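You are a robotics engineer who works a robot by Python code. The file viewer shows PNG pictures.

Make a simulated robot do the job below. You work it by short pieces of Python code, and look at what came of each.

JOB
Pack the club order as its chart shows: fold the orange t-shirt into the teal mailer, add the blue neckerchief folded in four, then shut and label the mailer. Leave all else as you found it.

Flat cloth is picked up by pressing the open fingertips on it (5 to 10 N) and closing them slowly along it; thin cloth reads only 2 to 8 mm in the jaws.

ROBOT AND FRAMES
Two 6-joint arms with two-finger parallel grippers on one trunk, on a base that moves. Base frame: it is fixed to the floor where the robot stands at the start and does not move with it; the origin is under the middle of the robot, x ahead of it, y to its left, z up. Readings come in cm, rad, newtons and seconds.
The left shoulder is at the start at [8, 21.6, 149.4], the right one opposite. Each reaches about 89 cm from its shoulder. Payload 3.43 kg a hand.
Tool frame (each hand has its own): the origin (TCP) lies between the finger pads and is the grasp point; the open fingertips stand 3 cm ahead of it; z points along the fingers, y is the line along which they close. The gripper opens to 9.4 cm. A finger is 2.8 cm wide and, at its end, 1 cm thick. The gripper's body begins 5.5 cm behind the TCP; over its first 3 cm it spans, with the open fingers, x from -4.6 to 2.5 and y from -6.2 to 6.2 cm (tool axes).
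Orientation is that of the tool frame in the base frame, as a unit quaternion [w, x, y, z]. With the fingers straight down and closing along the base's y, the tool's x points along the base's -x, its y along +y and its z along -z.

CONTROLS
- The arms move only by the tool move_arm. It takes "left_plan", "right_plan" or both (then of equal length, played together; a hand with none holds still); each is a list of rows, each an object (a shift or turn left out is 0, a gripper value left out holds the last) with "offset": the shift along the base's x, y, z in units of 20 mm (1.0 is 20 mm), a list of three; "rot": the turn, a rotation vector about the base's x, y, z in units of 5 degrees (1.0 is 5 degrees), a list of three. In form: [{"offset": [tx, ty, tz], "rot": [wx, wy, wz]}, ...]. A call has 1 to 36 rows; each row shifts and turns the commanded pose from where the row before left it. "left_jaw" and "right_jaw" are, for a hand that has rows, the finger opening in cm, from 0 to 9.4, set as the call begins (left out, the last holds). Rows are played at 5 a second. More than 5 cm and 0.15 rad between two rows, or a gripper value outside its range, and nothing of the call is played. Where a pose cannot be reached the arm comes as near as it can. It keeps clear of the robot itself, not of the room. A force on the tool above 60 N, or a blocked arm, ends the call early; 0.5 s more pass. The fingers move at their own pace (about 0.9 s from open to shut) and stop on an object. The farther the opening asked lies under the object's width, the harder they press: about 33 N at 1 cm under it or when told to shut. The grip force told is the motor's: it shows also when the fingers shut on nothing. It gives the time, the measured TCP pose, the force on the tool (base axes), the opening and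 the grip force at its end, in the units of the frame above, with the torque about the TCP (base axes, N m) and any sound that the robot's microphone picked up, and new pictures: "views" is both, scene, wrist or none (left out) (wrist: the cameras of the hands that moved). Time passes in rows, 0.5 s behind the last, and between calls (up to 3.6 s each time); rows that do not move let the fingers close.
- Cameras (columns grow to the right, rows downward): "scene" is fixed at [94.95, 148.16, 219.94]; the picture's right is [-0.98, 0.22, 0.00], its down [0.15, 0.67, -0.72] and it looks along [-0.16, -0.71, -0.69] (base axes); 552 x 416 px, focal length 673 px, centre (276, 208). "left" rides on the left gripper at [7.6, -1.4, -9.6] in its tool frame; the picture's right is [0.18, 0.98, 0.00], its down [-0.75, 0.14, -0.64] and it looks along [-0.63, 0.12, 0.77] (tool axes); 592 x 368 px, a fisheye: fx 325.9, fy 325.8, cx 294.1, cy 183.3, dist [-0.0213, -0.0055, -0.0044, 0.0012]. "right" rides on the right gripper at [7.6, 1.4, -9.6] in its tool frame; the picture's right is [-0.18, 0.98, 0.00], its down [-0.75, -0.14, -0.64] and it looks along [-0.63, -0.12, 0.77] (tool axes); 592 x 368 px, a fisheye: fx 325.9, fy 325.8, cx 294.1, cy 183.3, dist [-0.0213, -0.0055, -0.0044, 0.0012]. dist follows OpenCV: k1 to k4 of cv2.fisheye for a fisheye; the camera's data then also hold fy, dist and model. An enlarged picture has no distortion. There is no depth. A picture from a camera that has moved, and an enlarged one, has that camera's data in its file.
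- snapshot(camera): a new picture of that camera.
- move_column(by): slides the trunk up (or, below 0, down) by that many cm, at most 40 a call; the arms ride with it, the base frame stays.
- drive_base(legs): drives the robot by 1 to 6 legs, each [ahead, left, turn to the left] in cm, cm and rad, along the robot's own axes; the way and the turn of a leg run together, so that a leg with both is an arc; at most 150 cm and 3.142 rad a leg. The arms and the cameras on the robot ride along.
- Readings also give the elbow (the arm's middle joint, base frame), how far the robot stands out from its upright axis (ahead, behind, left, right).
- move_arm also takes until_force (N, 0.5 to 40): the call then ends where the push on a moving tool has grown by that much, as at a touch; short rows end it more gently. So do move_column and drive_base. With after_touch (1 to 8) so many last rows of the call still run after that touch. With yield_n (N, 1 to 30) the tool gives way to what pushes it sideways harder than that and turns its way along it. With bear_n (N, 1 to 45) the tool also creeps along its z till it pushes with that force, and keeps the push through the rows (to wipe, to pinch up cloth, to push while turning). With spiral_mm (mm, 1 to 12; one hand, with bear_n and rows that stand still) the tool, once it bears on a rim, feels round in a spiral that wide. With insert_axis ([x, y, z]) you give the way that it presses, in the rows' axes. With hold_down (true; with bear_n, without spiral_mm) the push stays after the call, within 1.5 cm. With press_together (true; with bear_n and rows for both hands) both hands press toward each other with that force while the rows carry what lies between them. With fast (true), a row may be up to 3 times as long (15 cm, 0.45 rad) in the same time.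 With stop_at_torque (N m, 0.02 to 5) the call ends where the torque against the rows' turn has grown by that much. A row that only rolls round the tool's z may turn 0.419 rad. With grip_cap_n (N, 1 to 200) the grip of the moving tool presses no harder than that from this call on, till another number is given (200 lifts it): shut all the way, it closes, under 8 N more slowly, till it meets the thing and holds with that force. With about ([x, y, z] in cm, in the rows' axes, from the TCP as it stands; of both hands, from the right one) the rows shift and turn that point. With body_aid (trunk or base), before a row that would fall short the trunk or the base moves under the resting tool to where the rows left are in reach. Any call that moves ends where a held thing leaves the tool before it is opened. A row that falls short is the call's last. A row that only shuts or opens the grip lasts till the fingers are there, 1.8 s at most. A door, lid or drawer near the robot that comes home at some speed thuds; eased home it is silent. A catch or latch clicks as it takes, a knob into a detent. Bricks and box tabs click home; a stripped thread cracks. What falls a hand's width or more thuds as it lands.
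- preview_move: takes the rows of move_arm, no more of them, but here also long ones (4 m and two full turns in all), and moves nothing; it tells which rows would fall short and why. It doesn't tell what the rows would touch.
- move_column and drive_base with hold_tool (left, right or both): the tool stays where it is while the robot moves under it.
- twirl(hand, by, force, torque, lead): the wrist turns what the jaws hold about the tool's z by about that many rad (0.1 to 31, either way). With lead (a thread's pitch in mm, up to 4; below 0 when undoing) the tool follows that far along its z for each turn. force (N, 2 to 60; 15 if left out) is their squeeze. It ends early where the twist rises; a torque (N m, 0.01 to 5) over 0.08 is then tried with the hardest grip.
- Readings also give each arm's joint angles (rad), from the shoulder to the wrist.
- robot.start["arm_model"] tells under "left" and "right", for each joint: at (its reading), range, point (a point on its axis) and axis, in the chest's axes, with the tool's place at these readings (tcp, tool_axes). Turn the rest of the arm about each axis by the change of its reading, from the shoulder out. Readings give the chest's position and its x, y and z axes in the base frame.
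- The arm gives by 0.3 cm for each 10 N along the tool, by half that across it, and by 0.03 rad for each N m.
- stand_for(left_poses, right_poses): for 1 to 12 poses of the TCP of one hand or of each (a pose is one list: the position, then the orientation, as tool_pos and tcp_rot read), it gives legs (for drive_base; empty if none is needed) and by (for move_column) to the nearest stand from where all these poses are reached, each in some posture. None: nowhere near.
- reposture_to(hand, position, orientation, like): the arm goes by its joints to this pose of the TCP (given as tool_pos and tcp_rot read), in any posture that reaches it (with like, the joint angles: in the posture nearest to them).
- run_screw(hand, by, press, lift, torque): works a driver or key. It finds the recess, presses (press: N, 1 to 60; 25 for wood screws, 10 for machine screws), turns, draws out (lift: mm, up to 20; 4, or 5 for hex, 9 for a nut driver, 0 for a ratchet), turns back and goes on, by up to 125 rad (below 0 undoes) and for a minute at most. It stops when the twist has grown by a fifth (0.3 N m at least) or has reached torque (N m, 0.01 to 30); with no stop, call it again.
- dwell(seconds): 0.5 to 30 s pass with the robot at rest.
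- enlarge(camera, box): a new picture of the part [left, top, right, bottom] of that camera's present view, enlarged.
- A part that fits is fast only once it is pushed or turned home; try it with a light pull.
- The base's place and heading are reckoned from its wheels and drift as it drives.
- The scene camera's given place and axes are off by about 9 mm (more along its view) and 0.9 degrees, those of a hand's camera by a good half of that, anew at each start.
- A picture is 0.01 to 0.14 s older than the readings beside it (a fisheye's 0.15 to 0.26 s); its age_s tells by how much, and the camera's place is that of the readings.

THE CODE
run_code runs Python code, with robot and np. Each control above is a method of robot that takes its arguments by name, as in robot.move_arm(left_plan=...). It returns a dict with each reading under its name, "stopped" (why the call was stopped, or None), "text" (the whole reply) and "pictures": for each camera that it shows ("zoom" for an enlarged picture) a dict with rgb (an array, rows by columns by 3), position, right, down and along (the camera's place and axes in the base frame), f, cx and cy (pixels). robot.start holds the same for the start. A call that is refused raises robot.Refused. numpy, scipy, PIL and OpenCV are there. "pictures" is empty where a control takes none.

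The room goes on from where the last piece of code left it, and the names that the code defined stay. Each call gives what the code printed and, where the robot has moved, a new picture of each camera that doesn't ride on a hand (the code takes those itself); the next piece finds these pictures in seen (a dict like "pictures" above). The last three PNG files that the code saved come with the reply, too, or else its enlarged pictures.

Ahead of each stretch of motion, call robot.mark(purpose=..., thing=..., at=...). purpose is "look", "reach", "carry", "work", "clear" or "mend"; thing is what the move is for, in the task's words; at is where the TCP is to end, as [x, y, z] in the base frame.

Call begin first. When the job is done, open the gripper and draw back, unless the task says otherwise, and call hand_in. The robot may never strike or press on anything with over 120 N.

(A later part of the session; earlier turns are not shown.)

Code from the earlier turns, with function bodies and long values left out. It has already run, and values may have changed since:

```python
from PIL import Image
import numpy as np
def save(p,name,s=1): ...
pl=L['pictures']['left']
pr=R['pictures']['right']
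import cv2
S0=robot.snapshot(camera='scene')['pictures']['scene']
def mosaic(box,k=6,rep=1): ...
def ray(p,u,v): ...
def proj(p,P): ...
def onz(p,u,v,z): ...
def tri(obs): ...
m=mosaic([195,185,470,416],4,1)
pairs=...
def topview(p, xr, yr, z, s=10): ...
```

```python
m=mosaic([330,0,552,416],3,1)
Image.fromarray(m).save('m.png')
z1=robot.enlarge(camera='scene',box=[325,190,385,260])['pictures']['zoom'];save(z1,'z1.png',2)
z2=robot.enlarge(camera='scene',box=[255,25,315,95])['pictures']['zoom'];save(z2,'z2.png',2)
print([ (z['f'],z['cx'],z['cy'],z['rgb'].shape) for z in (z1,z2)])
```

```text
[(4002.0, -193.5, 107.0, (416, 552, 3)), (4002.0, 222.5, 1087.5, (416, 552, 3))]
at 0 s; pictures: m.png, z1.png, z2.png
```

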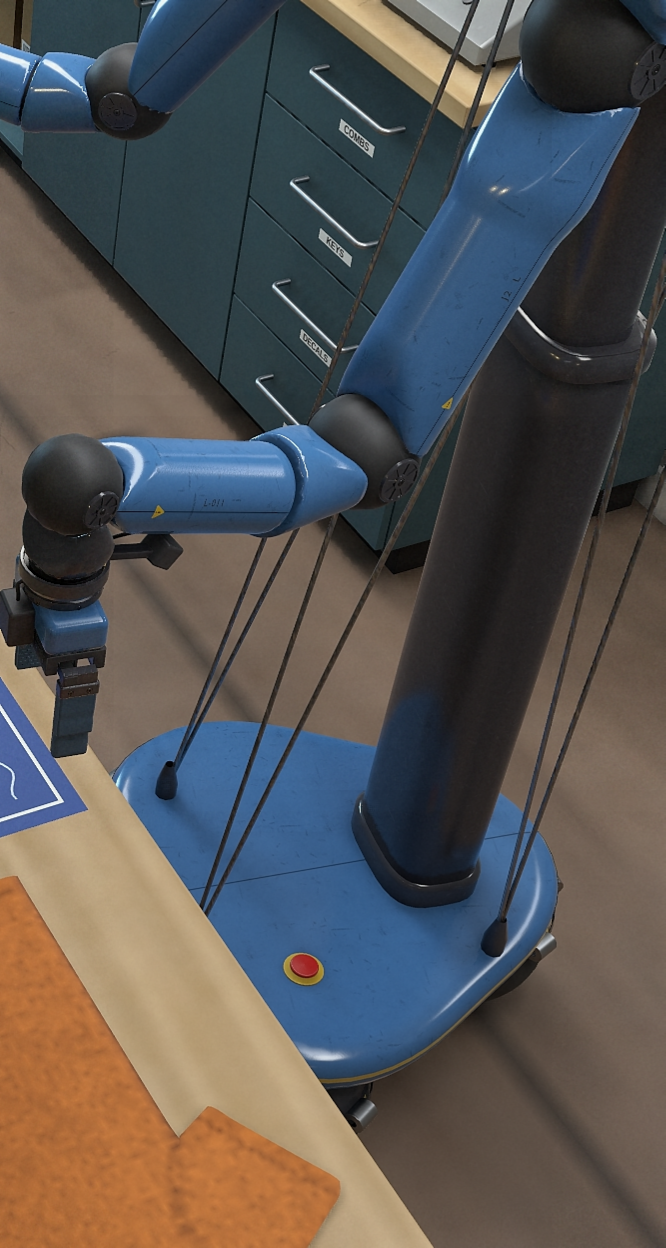

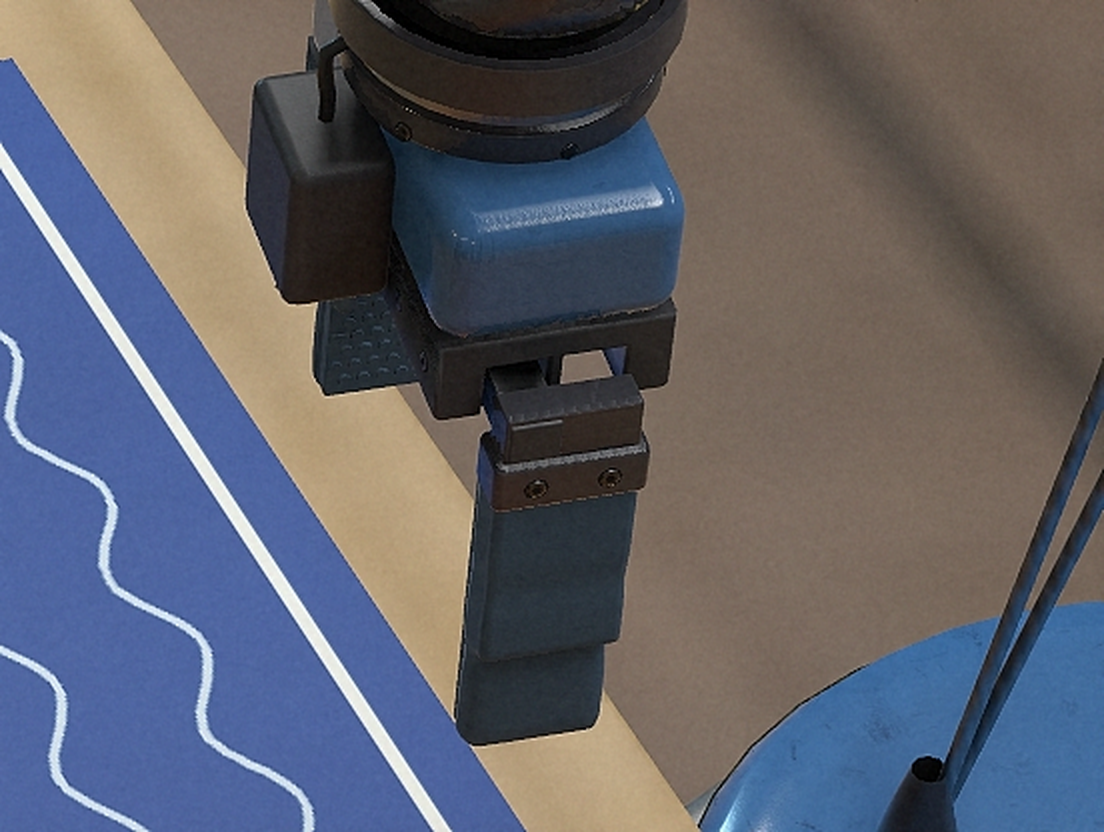

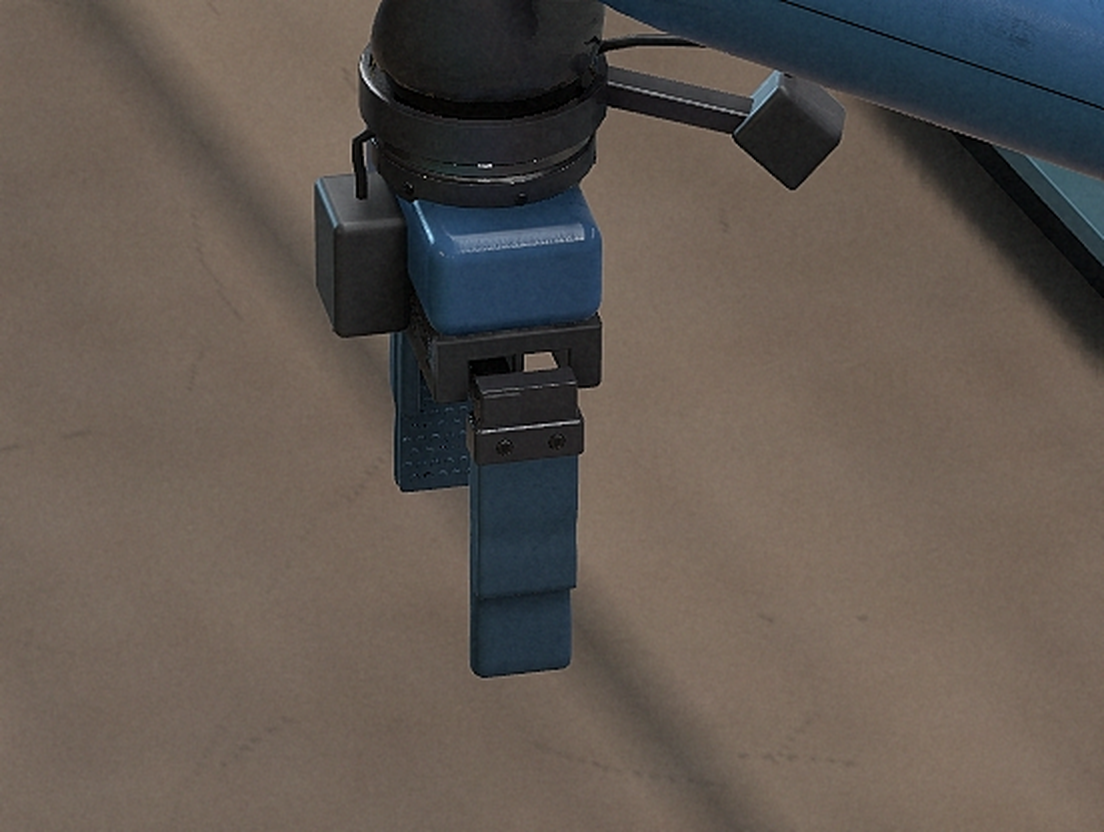

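```python
from scipy.spatial.transform import Rotation as Rot
from scipy.optimize import least_squares
def qR(q): return Rot.from_quat([q[1],q[2],q[3],q[0]]).as_matrix()
def Rq(Rm):
    q=Rot.from_matrix(Rm).as_quat();return [q[3],q[0],q[1],q[2]]
CAL={'scene':np.zeros(6),'left':np.zeros(6),'right':np.zeros(6)}
def corr(p,c):
    A=np.stack([p['right'],p['down'],p['along']],1)
    U,_,Vt=np.linalg.svd(A);A=U@Vt
    B=A@Rot.from_rotvec(c[:3]).as_matrix()
    q=dict(p);q['position']=p['position']+A@c[3:];q['right'],q['down'],q['along']=B.T
    return q
tl=np.array(robot.start['left_tool_pos']);tr=np.array(robot.start['right_tool_pos'])
# known points: (cam,pic,u,v,func(w)->P)
KN=[('scene',z1,534/2,737/2,lambda w:tl+[0,5.6,-3]),('scene',z1,325/2,396/2,lambda w:tl+[w,-4.7,-3]),
    ('scene',z2,521/2,673/2,lambda w:tr+[0,5.6,-3]),('scene',z2,401/2,492/2,lambda w:tr+[w,-4.7,-3]),
    ('left',pl,586/3,325/3,lambda w:tl+[-w,-4.7,-3]),('left',pl,1181/3,424/3,lambda w:tl+[-w,4.7,-3]),('left',pl,1127/3,546/3,lambda w:tl+[w,4.7,-3]),
    ('right',pr,527/3,402/3,lambda w:tr+[-w,-4.7,-3]),('right',pr,586/3,541/3,lambda w:tr+[w,-4.7,-3]),('right',pr,1180/3,290/3,lambda w:tr+[-w,4.7,-3])]
PT={}
for k,(a,b) in pairs.items():
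    PT[k]=dict(h=0.05 if k[0]=='n' else 0.3,obs=[('left',pl,a[0]/3,a[1]/3),('scene',S0,195+b[0]/4,185+b[1]/4)])
PT['boxFRtop']=dict(h=None,obs=[('right',pr,1503/3,388/3),('scene',S0,165+625/6,45+480/6)])
PT['tabc']=dict(h=0,obs=[('right',pr,1278/3,168/3),('scene',S0,165+686/6,45+517/6)])
PT['boxBLbot']=dict(h=0,obs=[('left',pl,138/3,552/3),('scene',S0,165+279/6,45+989/6)])
PT['boxBLtop']=dict(h=None,obs=[('left',pl,82/3,624/3),('scene',S0,165+271/6,45+892/6)])
PT['labFL']=dict(h=None,obs=[('left',pl,203/3,767/3),('scene',S0,70+640/6,175+205/6)])
PT['labFR']=dict(h=None,obs=[('left',pl,133/3,758/3),('scene',S0,70+597/6,175+109/6)])
def BA(zfix=None):
    keys=list(PT)
    x0=np.r_[CAL['scene'],CAL['left'],CAL['right'],77.5,1.3,np.concatenate([tri([(o[1],o[2],o[3]) for o in PT[k]['obs']])[0] for k in keys])]
    def res(x):
        C={'scene':x[:6],'left':x[6:12],'right':x[12:18]};zt=x[18];w=x[19]
        r=list(x[:3]/0.012)+list(x[3:6]/0.7)+list(x[6:9]/0.007)+list(x[9:12]/0.35)+list(x[12:15]/0.007)+list(x[15:18]/0.35)+[(w-1.3)/0.1]
        if zfix is not None:r.append((zt-zfix)/0.05)
        for c,p,u,v,f in KN:
            s=0.7*p['f']/673 if c=='scene' else 1.5
            r+=list((proj(corr(p,C[c]),f(w))-[u,v])/s)
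        for i,k in enumerate(keys):
            P=x[20+3*i:23+3*i]
            if PT[k]['h'] is not None:r.append((P[2]-zt-PT[k]['h'])/0.15)
            for c,p,u,v in PT[k]['obs']:
                s=0.5*p['f']/673 if c=='scene' else 0.8
                r+=list((proj(corr(p,C[c]),P)-[u,v])/s)
        return np.array(r)
    s=least_squares(res,x0,loss='soft_l1');x=s.x
    CAL['scene'],CAL['left'],CAL['right']=x[:6],x[6:12],x[12:18]
    print('cost',s.cost,'zt',x[18],'w',x[19]);print({k:v.round(3) for k,v in CAL.items()})
    for i,k in enumerate(keys):print(k,x[20+3*i:23+3*i].round(2))
    print(np.round(res(x),1))
    return x[18]
ZT=BA()
```

```text
cost 12.519177396792148 zt 79.71576323460786 w 1.3378515096666967
{'scene': array([ 0.015, -0.006, -0.004,  0.477, -0.533,  0.132]), 'left': array([-0.001, -0.002, -0.002,  0.021, -0.398, -0.769]), 'right': array([ 0.004,  0.004, -0.001,  0.306, -0.243,  0.823])}
n_near_r [50.37 -4.11 79.77]
n_far_r [83.84  1.49 79.76]
n_far_l [78.11 34.9  79.72]
hem_near [53.44 35.83 80.02]
hem_far [89.36 41.96 79.92]
armpit [48.32 64.76 79.98]
sl_lo [45.06 62.61 80.1 ]
sl_up [37.27 71.37 80.03]
boxFRtop [ 56.93 -34.39  86.43]
tabc [ 52.41 -39.27  79.7 ]
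boxBLbot [81.53 -3.98 79.81]
boxBLtop [81.4 -4.1 86.5]
labFL [91.98  1.57 87.2 ]
labFR [93.33 -5.38 87.46]
[ 1.2 -0.5 -0.4  0.7 -0.8  0.2 -0.2 -0.3 -0.3  0.1 -1.1 -2.2  0.6  0.6
 -0.1  0.9 -0.7  2.4  0.4  0.6 -1.1  1.  -0.4  0.2 -0.1  0.1  0.2  0.8
  0.2 -0.4 -0.4 -0.1  0.2 -0.  -0.   0.5 -0.1 -0.3  0.3  0.  -0.3 -0.1
 -0.1  0.4 -0.  -0.1  0.1  0.   0.  -0.3  0.2  0.1  0.  -0.3  0.  -0.2
  0.2  0.5  0.2 -0.7 -0.1  0.9  0.4 -0.1 -0.2  0.4 -0.1 -0.3 -0.1  0.6
  0.1 -0.6 -0.7  0.4  0.1 -0.  -0.1 -0.   0.1  0.  -0.  -0.  -0.  -0.1
  0.1 -0.2 -0.6 -0.2  0.6  0.1 -0.8 -0.5  0.1  0.9 -0.2 -0.  -0.9 -0.1
  0.1  0.   0.1 -1.6  0.4  0.   1.1]
at 0 s; pictures: none, as the robot has not moved
```

```python
TH=np.radians(9.7)
RT=Rot.from_euler('z',TH).as_matrix()   # table->base
def T2B(P): return np.asarray(P,float)@RT.T
def B2T(P): return np.asarray(P,float)@RT
def tcam(p,cam):
    q=corr(p,CAL[cam])
    for k in('position','right','down','along'):q[k]=B2T(q[k])
    return q
St=tcam(S0,'scene');Lt=tcam(pl,'left');Rt_=tcam(pr,'right')
Image.fromarray(topview(St,(35,125),(-55,75),79.8,10)).save('t.png')
Image.fromarray(topview(Lt,(35,125),(-20,95),80,10)).save('t2.png')
for nm,(a,b) in dict(anchorFR=(166,797),anchorBL=(494,953),colfoot=(440,905),estop=(303,968)).items():
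    print(nm,[onz(corr(S0,CAL['scene']),330+a/3,b/3,z).round(1) for z in (15,20,25,30)])
for nm,(a,b) in dict(fl=(47,0),).items():pass
for n,(a,b) in dict(BLbot=(279,989),FLbot=(808,850),BRbot=(131,692)).items(): print(n,onz(St,165+a/6,45+b/6,79.7).round(2))
for n,(a,b) in dict(BLtop=(271,892),FLtop=(812,755),FRtop=(625,480),BRtop=(120,598)).items(): print(n,onz(St,165+a/6,45+b/6,86.45).round(2))
```

```text
anchorFR [array([ 10.6, -25.3,  15. ]), array([ 12.7, -21.1,  20. ]), array([ 14.7, -16.9,  25. ]), array([ 16.8, -12.6,  30. ])]
anchorBL [array([-21.3,   9.1,  15. ]), array([-18.4,  12.5,  20. ]), array([-15.6,  15.9,  25. ]), array([-12.8,  19.2,  30. ])]
colfoot [array([-17.9,   0.4,  15. ]), array([-15.2,   4. ,  20. ]), array([-12.4,   7.5,  25. ]), array([-9.7, 11.1, 30. ])]
estop [array([ 3.4,  6.1, 15. ]), array([ 5.6,  9.6, 20. ]), array([ 7.8, 13. , 25. ]), array([10. , 16.5, 30. ])]
BLbot [ 79.59 -17.77  79.7 ]
FLbot [ 50.22 -17.53  79.7 ]
BRbot [ 79.68 -43.94  79.7 ]
BLtop [ 79.59 -17.62  86.45]
FLtop [ 50.28 -17.27  86.45]
FRtop [ 50.33 -43.46  86.45]
BRtop [ 79.75 -43.66  86.45]
at 0 s; pictures: t.png, t2.png
```

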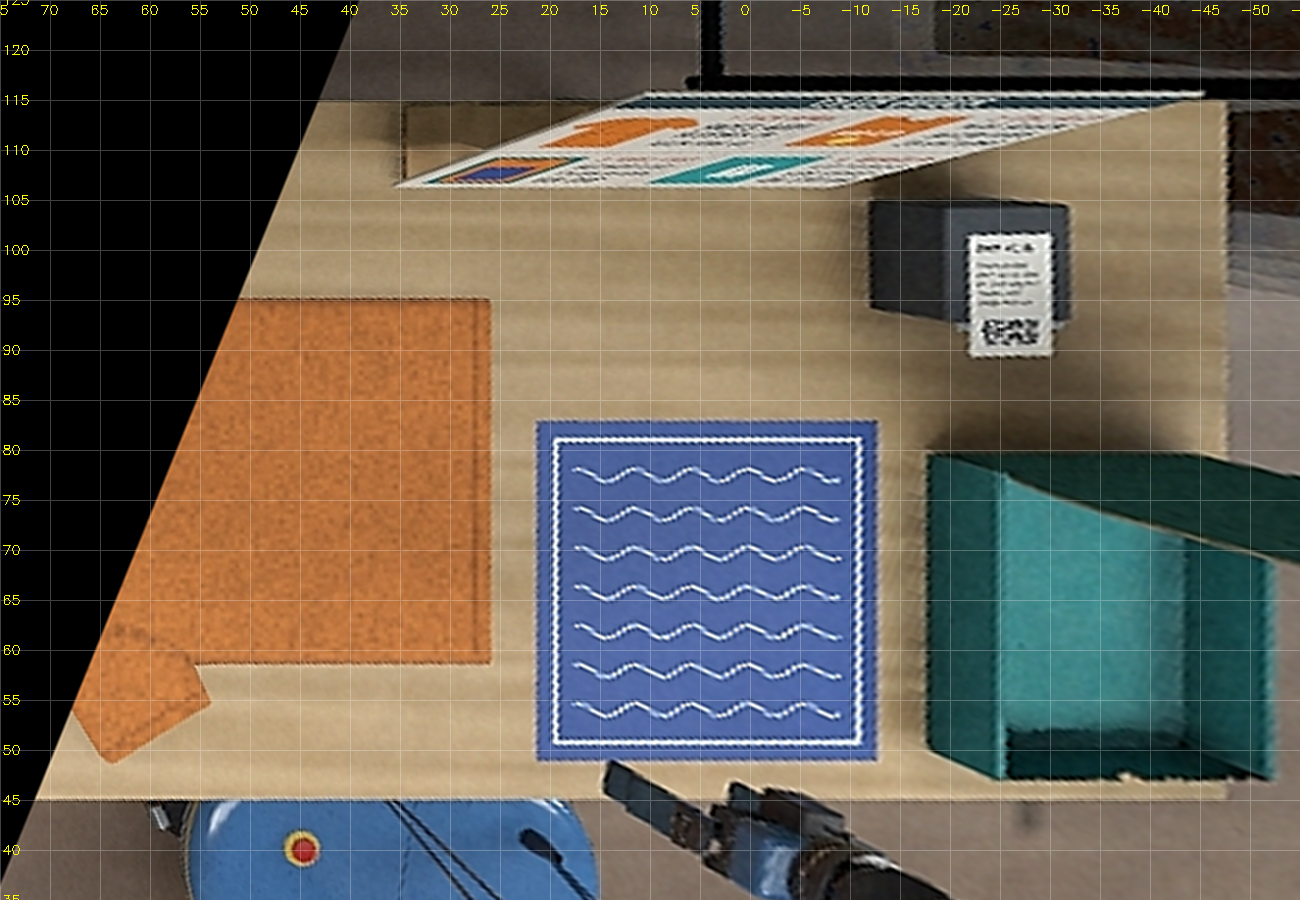

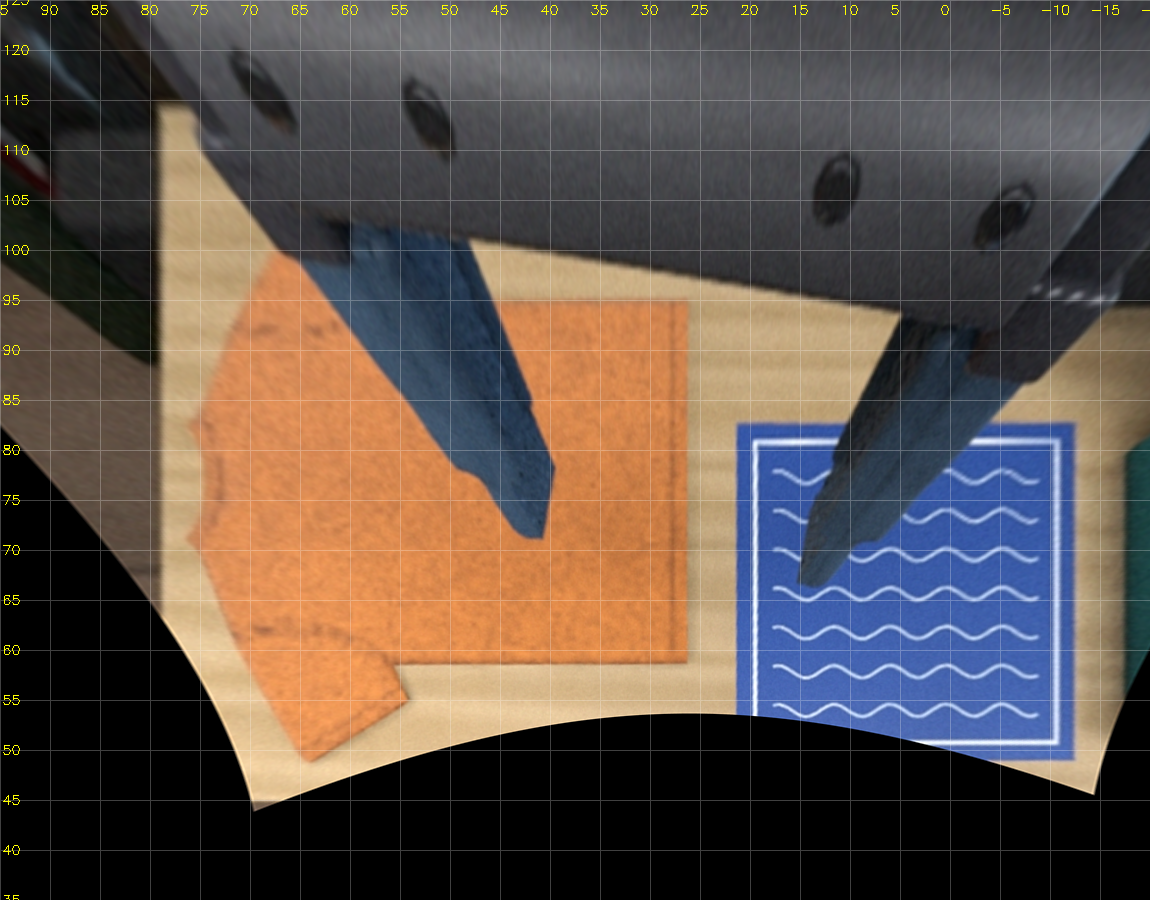

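```python
AM=robot.start['arm_model']
JI=[0,1,3,4,5,6]
def fk(hand,q):
    m=AM[hand];Rm=np.eye(3);t=np.zeros(3);pts=[]
    for i in range(7):
        p=np.array(m['point'][i]);pts.append(Rm@p+t)
        if i==2:continue
        a=np.array(m['axis'][i]);a=a/np.linalg.norm(a)
        d=q[i]-m['at'][i];K=np.array([[0,-a[2],a[1]],[a[2],0,-a[0]],[-a[1],a[0],0]])
        Ri=np.eye(3)+np.sin(d)*K+(1-np.cos(d))*K@K
        t=Rm@(p-Ri@p)+t;Rm=Rm@Ri
    return Rm@np.array(m['tcp'])+t,Rm@np.array(m['tool_axes']).T,np.array(pts)
def ik(hand,P,Rm,q0=None):
    m=AM[hand];rg=np.array(m['range'])[JI]
    q0=np.array(m['at'] if q0 is None else q0,float)
    def f(x):
        q=np.zeros(7);q[JI]=x;p,r,_=fk(hand,q)
        return np.r_[p-P,20*Rot.from_matrix(r@Rm.T).as_rotvec()]
    s=least_squares(f,np.clip(q0[JI],rg[:,0]+1e-3,rg[:,1]-1e-3),bounds=(rg[:,0],rg[:,1]),xtol=1e-5,ftol=1e-5,max_nfev=60)
    q=np.zeros(7);q[JI]=s.x
    return q,np.linalg.norm(s.fun),np.min(np.r_[s.x-rg[:,0],rg[:,1]-s.x])
R0=np.array([[-1,0,0],[0,1,0],[0,0,-1.]])
def ori(yaw=0,lean=0,roll=0):
    # table axes. yaw about z; lean>0: fingers point ahead (about closing axis); roll: about the tool x
    return Rot.from_euler('z',yaw,degrees=True).as_matrix()@Rot.from_euler('y',-lean,degrees=True).as_matrix()@Rot.from_euler('x',roll,degrees=True).as_matrix()@R0
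def ikT(hand,P,Rm,st,q0=None):
    # st=(u,v,heading deg,chest z)
    Rz=Rot.from_euler('z',st[2],degrees=True).as_matrix();c=np.array([st[0],st[1],st[3]])
    q,e,mg=ik(hand,Rz.T@(np.array(P,float)-c),Rz.T@Rm,q0)
    pts=fk(hand,q)[2]@Rz.T+c
    return q,e,mg,pts
def tcp_from_tip(P,Rm): return np.array(P,float)-3*Rm[:,2]
for st in [(20,45,0,149),(20,45,0,140),(20,45,0,130),(22,45,0,130),(23,45,0,125),(23,45,0,120)]:
    print(st)
    for h,P,ln in [('left',(52,61,80),0),('left',(52,61,80),25),('left',(67,61,95),10),('left',(82,61,81),0),('left',(82,61,81),-20),('right',(60,30,80),0),('right',(60,30,80),25),('right',(74,30,81),-20),('left',(101,61,80),20),('left',(101,61,80),30),('right',(94,30,80),0),('right',(94,30,80),15),('left',(72,61,81),40)]:
        Rm=ori(0,ln);q,e,mg,pts=ikT(h,tcp_from_tip(P,Rm),Rm,st)
        print('  ',h,P,ln,'err %.1f mg %.2f'%(e,mg),q.round(2)[JI],'elbow',pts[3].round(0))
```

```text
(20, 45, 0, 149)
   left (52, 61, 80) 0 err 0.0 mg 0.62 [-0.23 -0.26  1.65 -0.   -1.38  0.23] elbow [ 22.  68. 113.]
   left (52, 61, 80) 25 err 0.0 mg 0.67 [-0.38 -0.48  1.72 -0.21 -0.84  0.49] elbow [ 15.  72. 115.]
   left (67, 61, 95) 10 err 0.0 mg 0.32 [-0.16  0.    1.85 -0.03 -1.68  0.15] elbow [ 32.  66. 113.]
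   left (82, 61, 81) 0 err 1.4 mg 0.18 [-0.1   0.77  0.22 -0.   -0.95  0.1 ] elbow [ 56.  64. 126.]
   left (82, 61, 81) -20 err 6.6 mg 0.18 [-0.09  0.81  0.22  0.03 -1.16  0.08] elbow [ 57.  64. 127.]
   right (60, 30, 80) 0 err 0.0 mg 0.61 [-0.2  -0.05  1.44  0.   -1.4   0.2 ] elbow [ 30.  24. 113.]
   right (60, 30, 80) 25 err 0.0 mg 0.87 [-0.29 -0.28  1.59 -0.16 -0.89  0.36] elbow [ 22.  22. 113.]
   right (74, 30, 81) -20 err 2.1 mg 0.18 [-0.12  0.76  0.22  0.04 -1.26  0.1 ] elbow [ 55.  27. 125.]
   left (101, 61, 80) 20 err 10.8 mg 0.18 [-0.08  0.8   0.22 -0.04 -0.48  0.11] elbow [ 56.  64. 126.]
   left (101, 61, 80) 30 err 9.6 mg 0.18 [-0.09  0.77  0.22 -0.08 -0.35  0.15] elbow [ 56.  64. 126.]
   right (94, 30, 80) 0 err 9.7 mg 0.18 [-0.1   0.82  0.22  0.   -0.78  0.1 ] elbow [ 57.  26. 127.]
   right (94, 30, 80) 15 err 6.7 mg 0.18 [-0.11  0.78  0.22 -0.04 -0.6   0.13] elbow [ 56.  26. 126.]
   left (72, 61, 81) 40 err 0.0 mg 1.06 [-0.19 -0.09  1.34 -0.23 -0.57  0.34] elbow [ 28.  66. 113.]
(20, 45, 0, 140)
   left (52, 61, 80) 0 err 0.0 mg 0.35 [-0.23 -0.3   1.96 -0.   -1.66  0.23] elbow [ 21.  68. 104.]
   left (52, 61, 80) 25 err 0.0 mg 0.51 [-0.38 -0.56  2.06 -0.18 -1.09  0.43] elbow [ 13.  73. 107.]
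   left (67, 61, 95) 10 err 0.0 mg 0.04 [-0.16  0.08  2.06 -0.03 -1.97  0.14] elbow [ 35.  66. 104.]
   left (82, 61, 81) 0 err 0.0 mg 0.56 [-0.1   0.59  0.86 -0.   -1.45  0.1 ] elbow [ 51.  64. 112.]
   left (82, 61, 81) -20 err 2.9 mg 0.18 [-0.09  0.93  0.22  0.03 -1.39  0.08] elbow [ 59.  64. 121.]
   right (60, 30, 80) 0 err 0.0 mg 0.32 [-0.2  -0.08  1.77  0.   -1.68  0.2 ] elbow [ 29.  24. 104.]
   right (60, 30, 80) 25 err 0.0 mg 0.64 [-0.29 -0.34  1.93 -0.13 -1.16  0.31] elbow [ 20.  21. 105.]
   right (74, 30, 81) -20 err 0.0 mg 0.27 [-0.12  0.61  0.77  0.04 -1.73  0.12] elbow [ 52.  26. 113.]
   left (101, 61, 80) 20 err 6.1 mg 0.18 [-0.08  0.91  0.22 -0.04 -0.64  0.11] elbow [ 59.  64. 121.]
   left (101, 61, 80) 30 err 4.4 mg 0.18 [-0.09  0.88  0.22 -0.08 -0.5   0.14] elbow [ 58.  64. 120.]
   right (94, 30, 80) 0 err 5.6 mg 0.18 [-0.1   0.94  0.22  0.   -0.98  0.1 ] elbow [ 59.  27. 122.]
   right (94, 30, 80) 15 err 2.1 mg 0.18 [-0.11  0.9   0.22 -0.04 -0.8   0.13] elbow [ 59.  27. 120.]
   left (72, 61, 81) 40 err 0.0 mg 0.86 [-0.19 -0.16  1.7  -0.16 -0.86  0.25] elbow [ 26.  67. 104.]
(20, 45, 0, 130)
   left (52, 61, 80) 0 err 0.0 mg 0.02 [-0.23 -0.26  2.25 -0.   -1.99  0.23] elbow [22. 68. 94.]
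   left (52, 61, 80) 25 err 0.0 mg 0.19 [-0.38 -0.57  2.38 -0.16 -1.4   0.37] elbow [13. 73. 98.]
   left (67, 61, 95) 10 err 4.6 mg 0.00 [-0.16  0.1   2.27 -0.04 -2.01  0.14] elbow [35. 65. 94.]
   left (82, 61, 81) 0 err 0.0 mg 0.22 [-0.1   0.56  1.22 -0.   -1.78  0.1 ] elbow [ 50.  64. 101.]
   left (82, 61, 81) -20 err 0.0 mg 0.25 [-0.09  0.95  0.46  0.03 -1.76  0.09] elbow [ 59.  64. 112.]
   right (60, 30, 80) 0 err 0.0 mg 0.01 [-0.2  -0.04  2.04  0.   -2.    0.2 ] elbow [30. 24. 94.]
   right (60, 30, 80) 25 err 0.0 mg 0.34 [-0.29 -0.33  2.23 -0.12 -1.48  0.27] elbow [20. 21. 95.]
   right (74, 30, 81) -20 err 1.9 mg 0.00 [-0.12  0.58  1.12  0.05 -2.01  0.14] elbow [ 51.  26. 102.]
   left (101, 61, 80) 20 err 2.1 mg 0.18 [-0.08  1.05  0.22 -0.04 -0.86  0.1 ] elbow [ 61.  64. 115.]
   left (101, 61, 80) 30 err 0.0 mg 0.28 [-0.09  0.97  0.32 -0.07 -0.77  0.13] elbow [ 60.  64. 113.]
   right (94, 30, 80) 0 err 2.2 mg 0.18 [-0.1   1.08  0.22  0.   -1.22  0.1 ] elbow [ 61.  27. 116.]
   right (94, 30, 80) 15 err 0.0 mg 0.69 [-0.11  0.81  0.73 -0.03 -1.27  0.11] elbow [ 57.  27. 108.]
   left (72, 61, 81) 40 err 0.0 mg 0.55 [-0.19 -0.16  2.01 -0.13 -1.17  0.2 ] elbow [26. 67. 94.]
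(22, 45, 0, 130)
   left (52, 61, 80) 0 err 0.0 mg 0.03 [-0.25 -0.32  2.29 -0.   -1.97  0.25] elbow [22. 69. 94.]
   left (52, 61, 80) 25 err 0.0 mg 0.16 [-0.43 -0.64  2.4  -0.18 -1.37  0.43] elbow [13. 74. 99.]
   left (67, 61, 95) 10 err 4.8 mg 0.00 [-0.17  0.04  2.34 -0.04 -2.01  0.14] elbow [35. 66. 94.]
   left (82, 61, 81) 0 err 0.0 mg 0.18 [-0.11  0.5   1.33 -0.   -1.83  0.11] elbow [ 51.  64. 100.]
   left (82, 61, 81) -20 err 0.0 mg 0.11 [-0.09  0.8   0.74  0.03 -1.89  0.1 ] elbow [ 59.  64. 108.]
   right (60, 30, 80) 0 err 0.0 mg 0.01 [-0.21 -0.09  2.09  0.   -2.    0.22] elbow [30. 24. 94.]
   right (60, 30, 80) 25 err 0.0 mg 0.30 [-0.32 -0.39  2.27 -0.13 -1.47  0.3 ] elbow [20. 20. 95.]
   right (74, 30, 81) -20 err 2.9 mg 0.00 [-0.12  0.5   1.24  0.05 -2.01  0.14] elbow [ 50.  26. 100.]
   left (101, 61, 80) 20 err 0.6 mg 0.18 [-0.09  1.05  0.22 -0.04 -0.9   0.11] elbow [ 63.  64. 115.]
   left (101, 61, 80) 30 err 0.0 mg 0.65 [-0.09  0.79  0.69 -0.06 -0.95  0.11] elbow [ 58.  64. 107.]
   right (94, 30, 80) 0 err 0.9 mg 0.18 [-0.1   1.07  0.22  0.   -1.26  0.1 ] elbow [ 63.  27. 116.]
   right (94, 30, 80) 15 err 0.0 mg 0.65 [-0.11  0.71  0.91 -0.03 -1.36  0.12] elbow [ 56.  26. 105.]
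   left (72, 61, 81) 40 err 0.0 mg 0.50 [-0.2  -0.21  2.06 -0.14 -1.17  0.21] elbow [26. 67. 94.]
(23, 45, 0, 125)
   left (52, 61, 80) 0 err 2.0 mg 0.00 [-0.26 -0.37  2.46 -0.   -2.01  0.26] elbow [22. 69. 90.]
   left (52, 61, 80) 25 err 0.0 mg 0.00 [-0.46 -0.64  2.56 -0.19 -1.53  0.43] elbow [14. 75. 94.]
   left (67, 61, 95) 10 err 7.5 mg 0.00 [-0.18  0.03  2.47 -0.04 -2.01  0.14] elbow [36. 66. 89.]
   left (82, 61, 81) 0 err 0.0 mg 0.02 [-0.11  0.51  1.48 -0.   -1.99  0.11] elbow [52. 64. 95.]
   left (82, 61, 81) -20 err 1.9 mg 0.00 [-0.09  0.82  0.84  0.04 -2.01  0.1 ] elbow [ 60.  64. 103.]
   right (60, 30, 80) 0 err 2.6 mg 0.00 [-0.22 -0.15  2.26  0.   -2.01  0.22] elbow [29. 23. 89.]
   right (60, 30, 80) 25 err 0.0 mg 0.14 [-0.33 -0.37  2.42 -0.14 -1.64  0.29] elbow [22. 20. 90.]
   right (74, 30, 81) -20 err 6.7 mg 0.00 [-0.13  0.42  1.47  0.06 -2.01  0.16] elbow [49. 26. 93.]
   left (101, 61, 80) 20 err 0.0 mg 0.68 [-0.09  0.89  0.71 -0.03 -1.25  0.09] elbow [ 61.  64. 105.]
   left (101, 61, 80) 30 err 0.0 mg 0.83 [-0.1   0.72  0.98 -0.05 -1.17  0.1 ] elbow [ 57.  64. 100.]
   right (94, 30, 80) 0 err 0.0 mg 0.43 [-0.1   0.95  0.63  0.   -1.58  0.1 ] elbow [ 62.  27. 107.]
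   right (94, 30, 80) 15 err 0.0 mg 0.47 [-0.11  0.68  1.12 -0.03 -1.54  0.11] elbow [56. 26. 99.]
   left (72, 61, 81) 40 err 0.0 mg 0.35 [-0.21 -0.21  2.22 -0.14 -1.33  0.2 ] elbow [27. 67. 89.]
(23, 45, 0, 120)
   left (52, 61, 80) 0 err 4.6 mg 0.00 [-0.26 -0.38  2.57 -0.   -2.01  0.26] elbow [21. 69. 85.]
   left (52, 61, 80) 25 err 4.1 mg 0.00 [-0.54 -0.49  2.57 -0.27 -1.75  0.47] elbow [19. 74. 86.]
   left (67, 61, 95) 10 err 10.1 mg 0.00 [-0.18  0.06  2.55 -0.05 -2.01  0.14] elbow [37. 66. 84.]
   left (82, 61, 81) 0 err 2.4 mg 0.00 [-0.11  0.52  1.58 -0.   -2.01  0.11] elbow [52. 64. 90.]
   left (82, 61, 81) -20 err 4.4 mg 0.00 [-0.09  1.04  0.51  0.04 -2.01  0.1 ] elbow [ 64.  63. 105.]
   right (60, 30, 80) 0 err 5.3 mg 0.00 [-0.22 -0.17  2.4   0.   -2.01  0.22] elbow [29. 23. 84.]
   right (60, 30, 80) 25 err 0.0 mg 0.03 [-0.33 -0.29  2.54 -0.14 -1.83  0.26] elbow [24. 21. 84.]
   right (74, 30, 81) -20 err 9.8 mg 0.00 [-0.12  0.38  1.64  0.07 -2.01  0.17] elbow [48. 26. 88.]
   left (101, 61, 80) 20 err 0.0 mg 0.60 [-0.09  0.88  0.87 -0.03 -1.41  0.09] elbow [ 61.  64. 100.]
   left (101, 61, 80) 30 err 0.0 mg 0.69 [-0.1   0.73  1.11 -0.05 -1.32  0.09] elbow [58. 64. 96.]
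   right (94, 30, 80) 0 err 0.0 mg 0.26 [-0.1   0.94  0.8   0.   -1.74  0.1 ] elbow [ 62.  27. 102.]
   right (94, 30, 80) 15 err 0.0 mg 0.33 [-0.11  0.71  1.23 -0.03 -1.67  0.11] elbow [57. 26. 95.]
   left (72, 61, 81) 40 err 0.0 mg 0.23 [-0.21 -0.14  2.33 -0.14 -1.5   0.17] elbow [29. 67. 84.]
at 0 s; pictures: none, as the robot has not moved
```

```python
Sc=corr(S0,CAL['scene'])
Image.fromarray(topview(Sc,(-45,50),(-50,90),22,8)).save('t.png')
# front right stay: points on it in the mosaic
for (a,b) in [(258,550),(291,550),(310,415),(400,200),(470,15)]:
    d=ray(Sc,330+a/3,b/3)
    print((a,b),[ (Sc['position']+d*(y-Sc['position'][1])/d[1]).round(0) for y in(-20,-16.5,-10,-5)])
# table leg in right cam
for (a,b) in [(1035,0),(1090,30),(1060,30),(1170,430),(1330,132),(1262,190),(1110,0)]:
    print((a,b),[onz(Rt_,a/3,b/3,z).round(0) for z in(0,3,20,40,60,70,76)])
Image.fromarray(topview(Rt_,(20,125),(-90,-10),0,8)).save('t2.png')
```

```text
(258, 550) [array([  6., -20.,  63.]), array([  8., -16.,  67.]), array([ 12., -10.,  73.]), array([14., -5., 77.])]
(291, 550) [array([  2., -20.,  62.]), array([  4., -16.,  66.]), array([  8., -10.,  72.]), array([10., -5., 77.])]
(310, 415) [array([  3., -20.,  83.]), array([  5., -16.,  86.]), array([  9., -10.,  91.]), array([11., -5., 95.])]
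(400, 200) [array([ -2., -20., 110.]), array([ -0., -16., 112.]), array([  3., -10., 116.]), array([  6.,  -5., 120.])]
(470, 15) [array([ -6., -20., 130.]), array([ -3., -16., 132.]), array([  0., -10., 135.]), array([  3.,  -5., 138.])]
(1035, 0) [array([ 52., -45.,   0.]), array([ 51., -45.,   3.]), array([ 48., -47.,  20.]), array([ 45., -49.,  40.]), array([ 41., -51.,  60.]), array([ 40., -52.,  70.]), array([ 39., -53.,  76.])]
(1090, 30) [array([ 57., -40.,   0.]), array([ 56., -41.,   3.]), array([ 52., -43.,  20.]), array([ 48., -46.,  40.]), array([ 44., -49.,  60.]), array([ 42., -51.,  70.]), array([ 40., -52.,  76.])]
(1060, 30) [array([ 56., -44.,   0.]), array([ 55., -44.,   3.]), array([ 52., -46.,  20.]), array([ 47., -48.,  40.]), array([ 43., -51.,  60.]), array([ 41., -52.,  70.]), array([ 40., -53.,  76.])]
(1170, 430) [array([111., -43.,   0.]), array([109., -44.,   3.]), array([ 97., -46.,  20.]), array([ 82., -48.,  40.]), array([ 68., -50.,  60.]), array([ 60., -52.,  70.]), array([ 56., -52.,  76.])]
(1330, 132) [array([ 75., -15.,   0.]), array([ 74., -16.,   3.]), array([ 68., -23.,  20.]), array([ 60., -30.,  40.]), array([ 52., -38.,  60.]), array([ 48., -42.,  70.]), array([ 46., -44.,  76.])]
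(1262, 190) [array([ 81., -25.,   0.]), array([ 79., -26.,   3.]), array([ 72., -31.,  20.]), array([ 63., -37.,  40.]), array([ 54., -42.,  60.]), array([ 50., -45.,  70.]), array([ 47., -47.,  76.])]
(1110, 0) [array([ 54., -37.,   0.]), array([ 53., -38.,   3.]), array([ 50., -41.,  20.]), array([ 46., -44.,  40.]), array([ 42., -48.,  60.]), array([ 41., -50.,  70.]), array([ 39., -51.,  76.])]
at 0 s; pictures: t.png, t2.png
```

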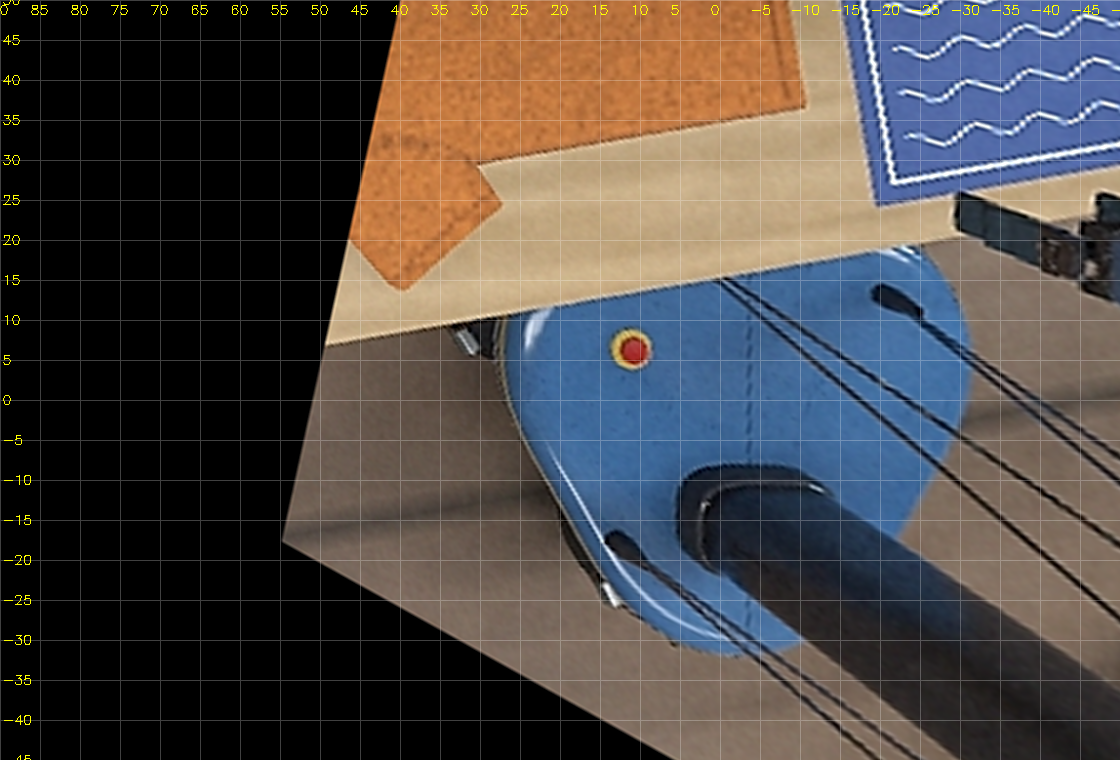

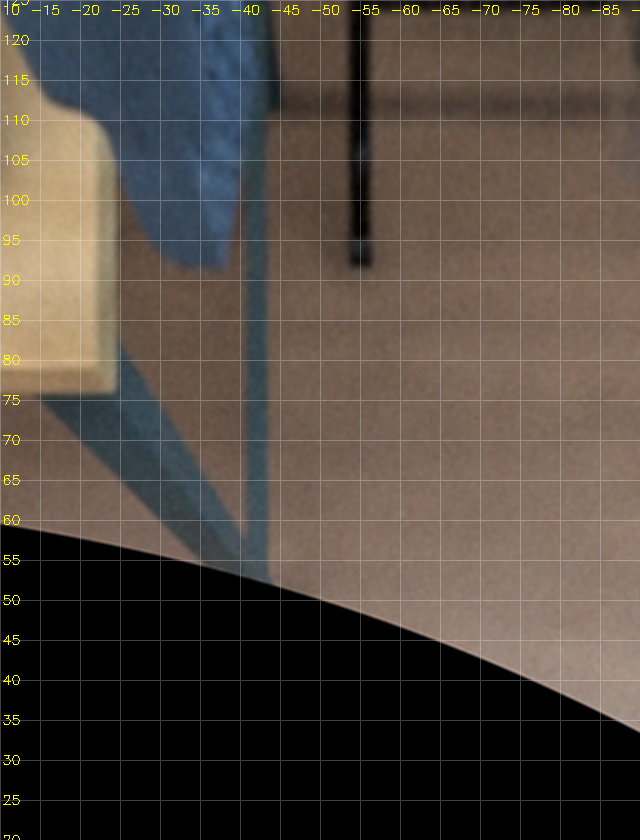

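```python
OD=np.zeros(3)  # odometry correction: du,dv,dyaw
def Mbt(): return Rot.from_euler('z',OD[2]-TH).as_matrix()
def B2T(P): return np.asarray(P,float)@Mbt().T+[OD[0],OD[1],0]
def T2B(P): return (np.asarray(P,float)-[OD[0],OD[1],0])@Mbt()
def tcam(p,cam):
    q=corr(p,CAL[cam])
    if cam=='scene':
        for k in('position','right','down','along'):q[k]=q[k]@RT
    else:
        q['position']=B2T(q['position'])
        for k in('right','down','along'):q[k]=Mbt()@q[k]
    return q
STATE=dict(robot.start)
def upd(r):
    for k,v in r.items():
        if k not in('pictures',):STATE[k]=v
    return r
def pose(h): return B2T(STATE[h+'_tool_pos']),Mbt()@qR(STATE[h+'_tcp_rot'])
def tip(h):
    P,Rm=pose(h);return P+3*Rm[:,2]
def stand():
    x,y,hd=STATE['robot x, y, heading'];p=B2T([x,y,0]);return (p[0],p[1],np.degrees(hd+OD[2]-TH),STATE['chest position'][2])
def rep(r=None):
    if r is not None:print('stopped:',r.get('stopped'),'| t',r.get('clock'), '| sound' , [l for l in r['text'].split('\n') if 'sound' in l.lower() or 'heard' in l.lower()])
    for h in('left','right'):
        P,Rm=pose(h)
        print(h,'tip',tip(h).round(2),'z',Rm[:,2].round(2),'y',Rm[:,1].round(2),'F',(Mbt()@np.array(STATE[h+'_force'])).round(1),'w',STATE[h+'_grip_width'],'gf',STATE[h+'_grip_force'])
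    print('stand',np.round(stand(),2))
def leg_to(u,v,hdeg,frm=None):
    s=stand() if frm is None else frm;th=np.radians(hdeg-s[2])
    d=Rot.from_euler('z',-s[2],degrees=True).as_matrix()[:2,:2]@np.array([u-s[0],v-s[1]])
    if abs(th)>1e-4:
        V=np.array([[np.sin(th),-(1-np.cos(th))],[1-np.cos(th),np.sin(th)]])/th;d=np.linalg.solve(V,d)
    return [float(d[0]),float(d[1]),float(th)]
def mark(purpose,thing,P): robot.mark(purpose=purpose,thing=thing,at=[float(x) for x in T2B(P).round(1)])
lg=leg_to(22,45,0);print(lg)
mark('reach','orange t-shirt',(52.3,61.7,83))
r=upd(robot.drive_base(legs=[lg]));print(r['text']);rep(r)
```

```text
[18.288735837685667, 46.752013319261685, 0.16929693744344995]
clock: 3.6
left_tool_pos: [59.23, 92.9, 105.35]
left_tcp_rot: [0.0, -0.084, 0.996, 0.0]
left_force: [-0.6, -0.2, 0.2]
left_ft_torque: [-0.05, 0.04, 0.0]
left_grip_width: 9.41
left_grip_force: 0.1
left_joint angles: [0.332, 0.354, 0.0, 1.625, 0.0, -1.979, -0.332]
left_elbow: [32.3, 78.1, 116.7]
right_tool_pos: [71.68, 5.53, 98.5]
right_tcp_rot: [-0.001, -0.085, 0.996, 0.0]
right_force: [-0.7, 0.2, 0.4]
right_ft_torque: [0.0, -0.23, -0.06]
right_grip_width: 9.41
right_grip_force: 0.1
right_joint angles: [0.621, 0.459, 0.0, 1.241, 0.0, -1.702, -0.621]
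right_elbow: [42.9, 19.4, 118.6]
trunk travel left (down, up): [-82.5, 1.5]
robot x, y, heading: [13.9, 47.87, 0.167]
stands out: [57.0, 40.0, 43.0, 58.0]
chest position: [14.03, 47.96, 149.39]
chest axes: [[0.9858, 0.1679, -0.0007], [-0.1679, 0.9858, -0.0012], [0.0005, 0.0012, 1.0]]
stopped: None | t 3.6 | sound []
left tip [ 74.04  81.59 102.35] z [ 0.  0. -1.] y [0. 1. 0.] F [-0.6 -0.1  0.2] w 9.41 gf 0.1
right tip [71.58 -6.63 95.5 ] z [-0.  0. -1.] y [-0.  1.  0.] F [-0.7  0.3  0.4] w 9.41 gf 0.1
stand [ 2.1770e+01  4.4840e+01 -1.3000e-01  1.4939e+02]
at 4 s; pictures: scene
```

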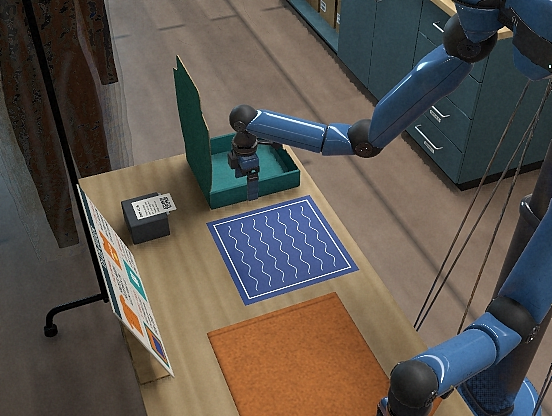

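```python
np.set_printoptions(suppress=True)
def snap(cam): 
    return robot.snapshot(camera=cam)['pictures'][cam]
pl1=snap('left');pr1=snap('right');S1=snap('scene')
save(pl1,'l.png',2);save(pr1,'r.png',2)
a=topview(tcam(pl1,'left'),(45,120),(20,85),80,9);b=topview(tcam(pr1,'right'),(45,120),(-45,35),79.8,9)
Image.fromarray(np.hstack([a,b])).save('t.png')
```

```text
at 4 s; pictures: l.png, r.png, t.png
```

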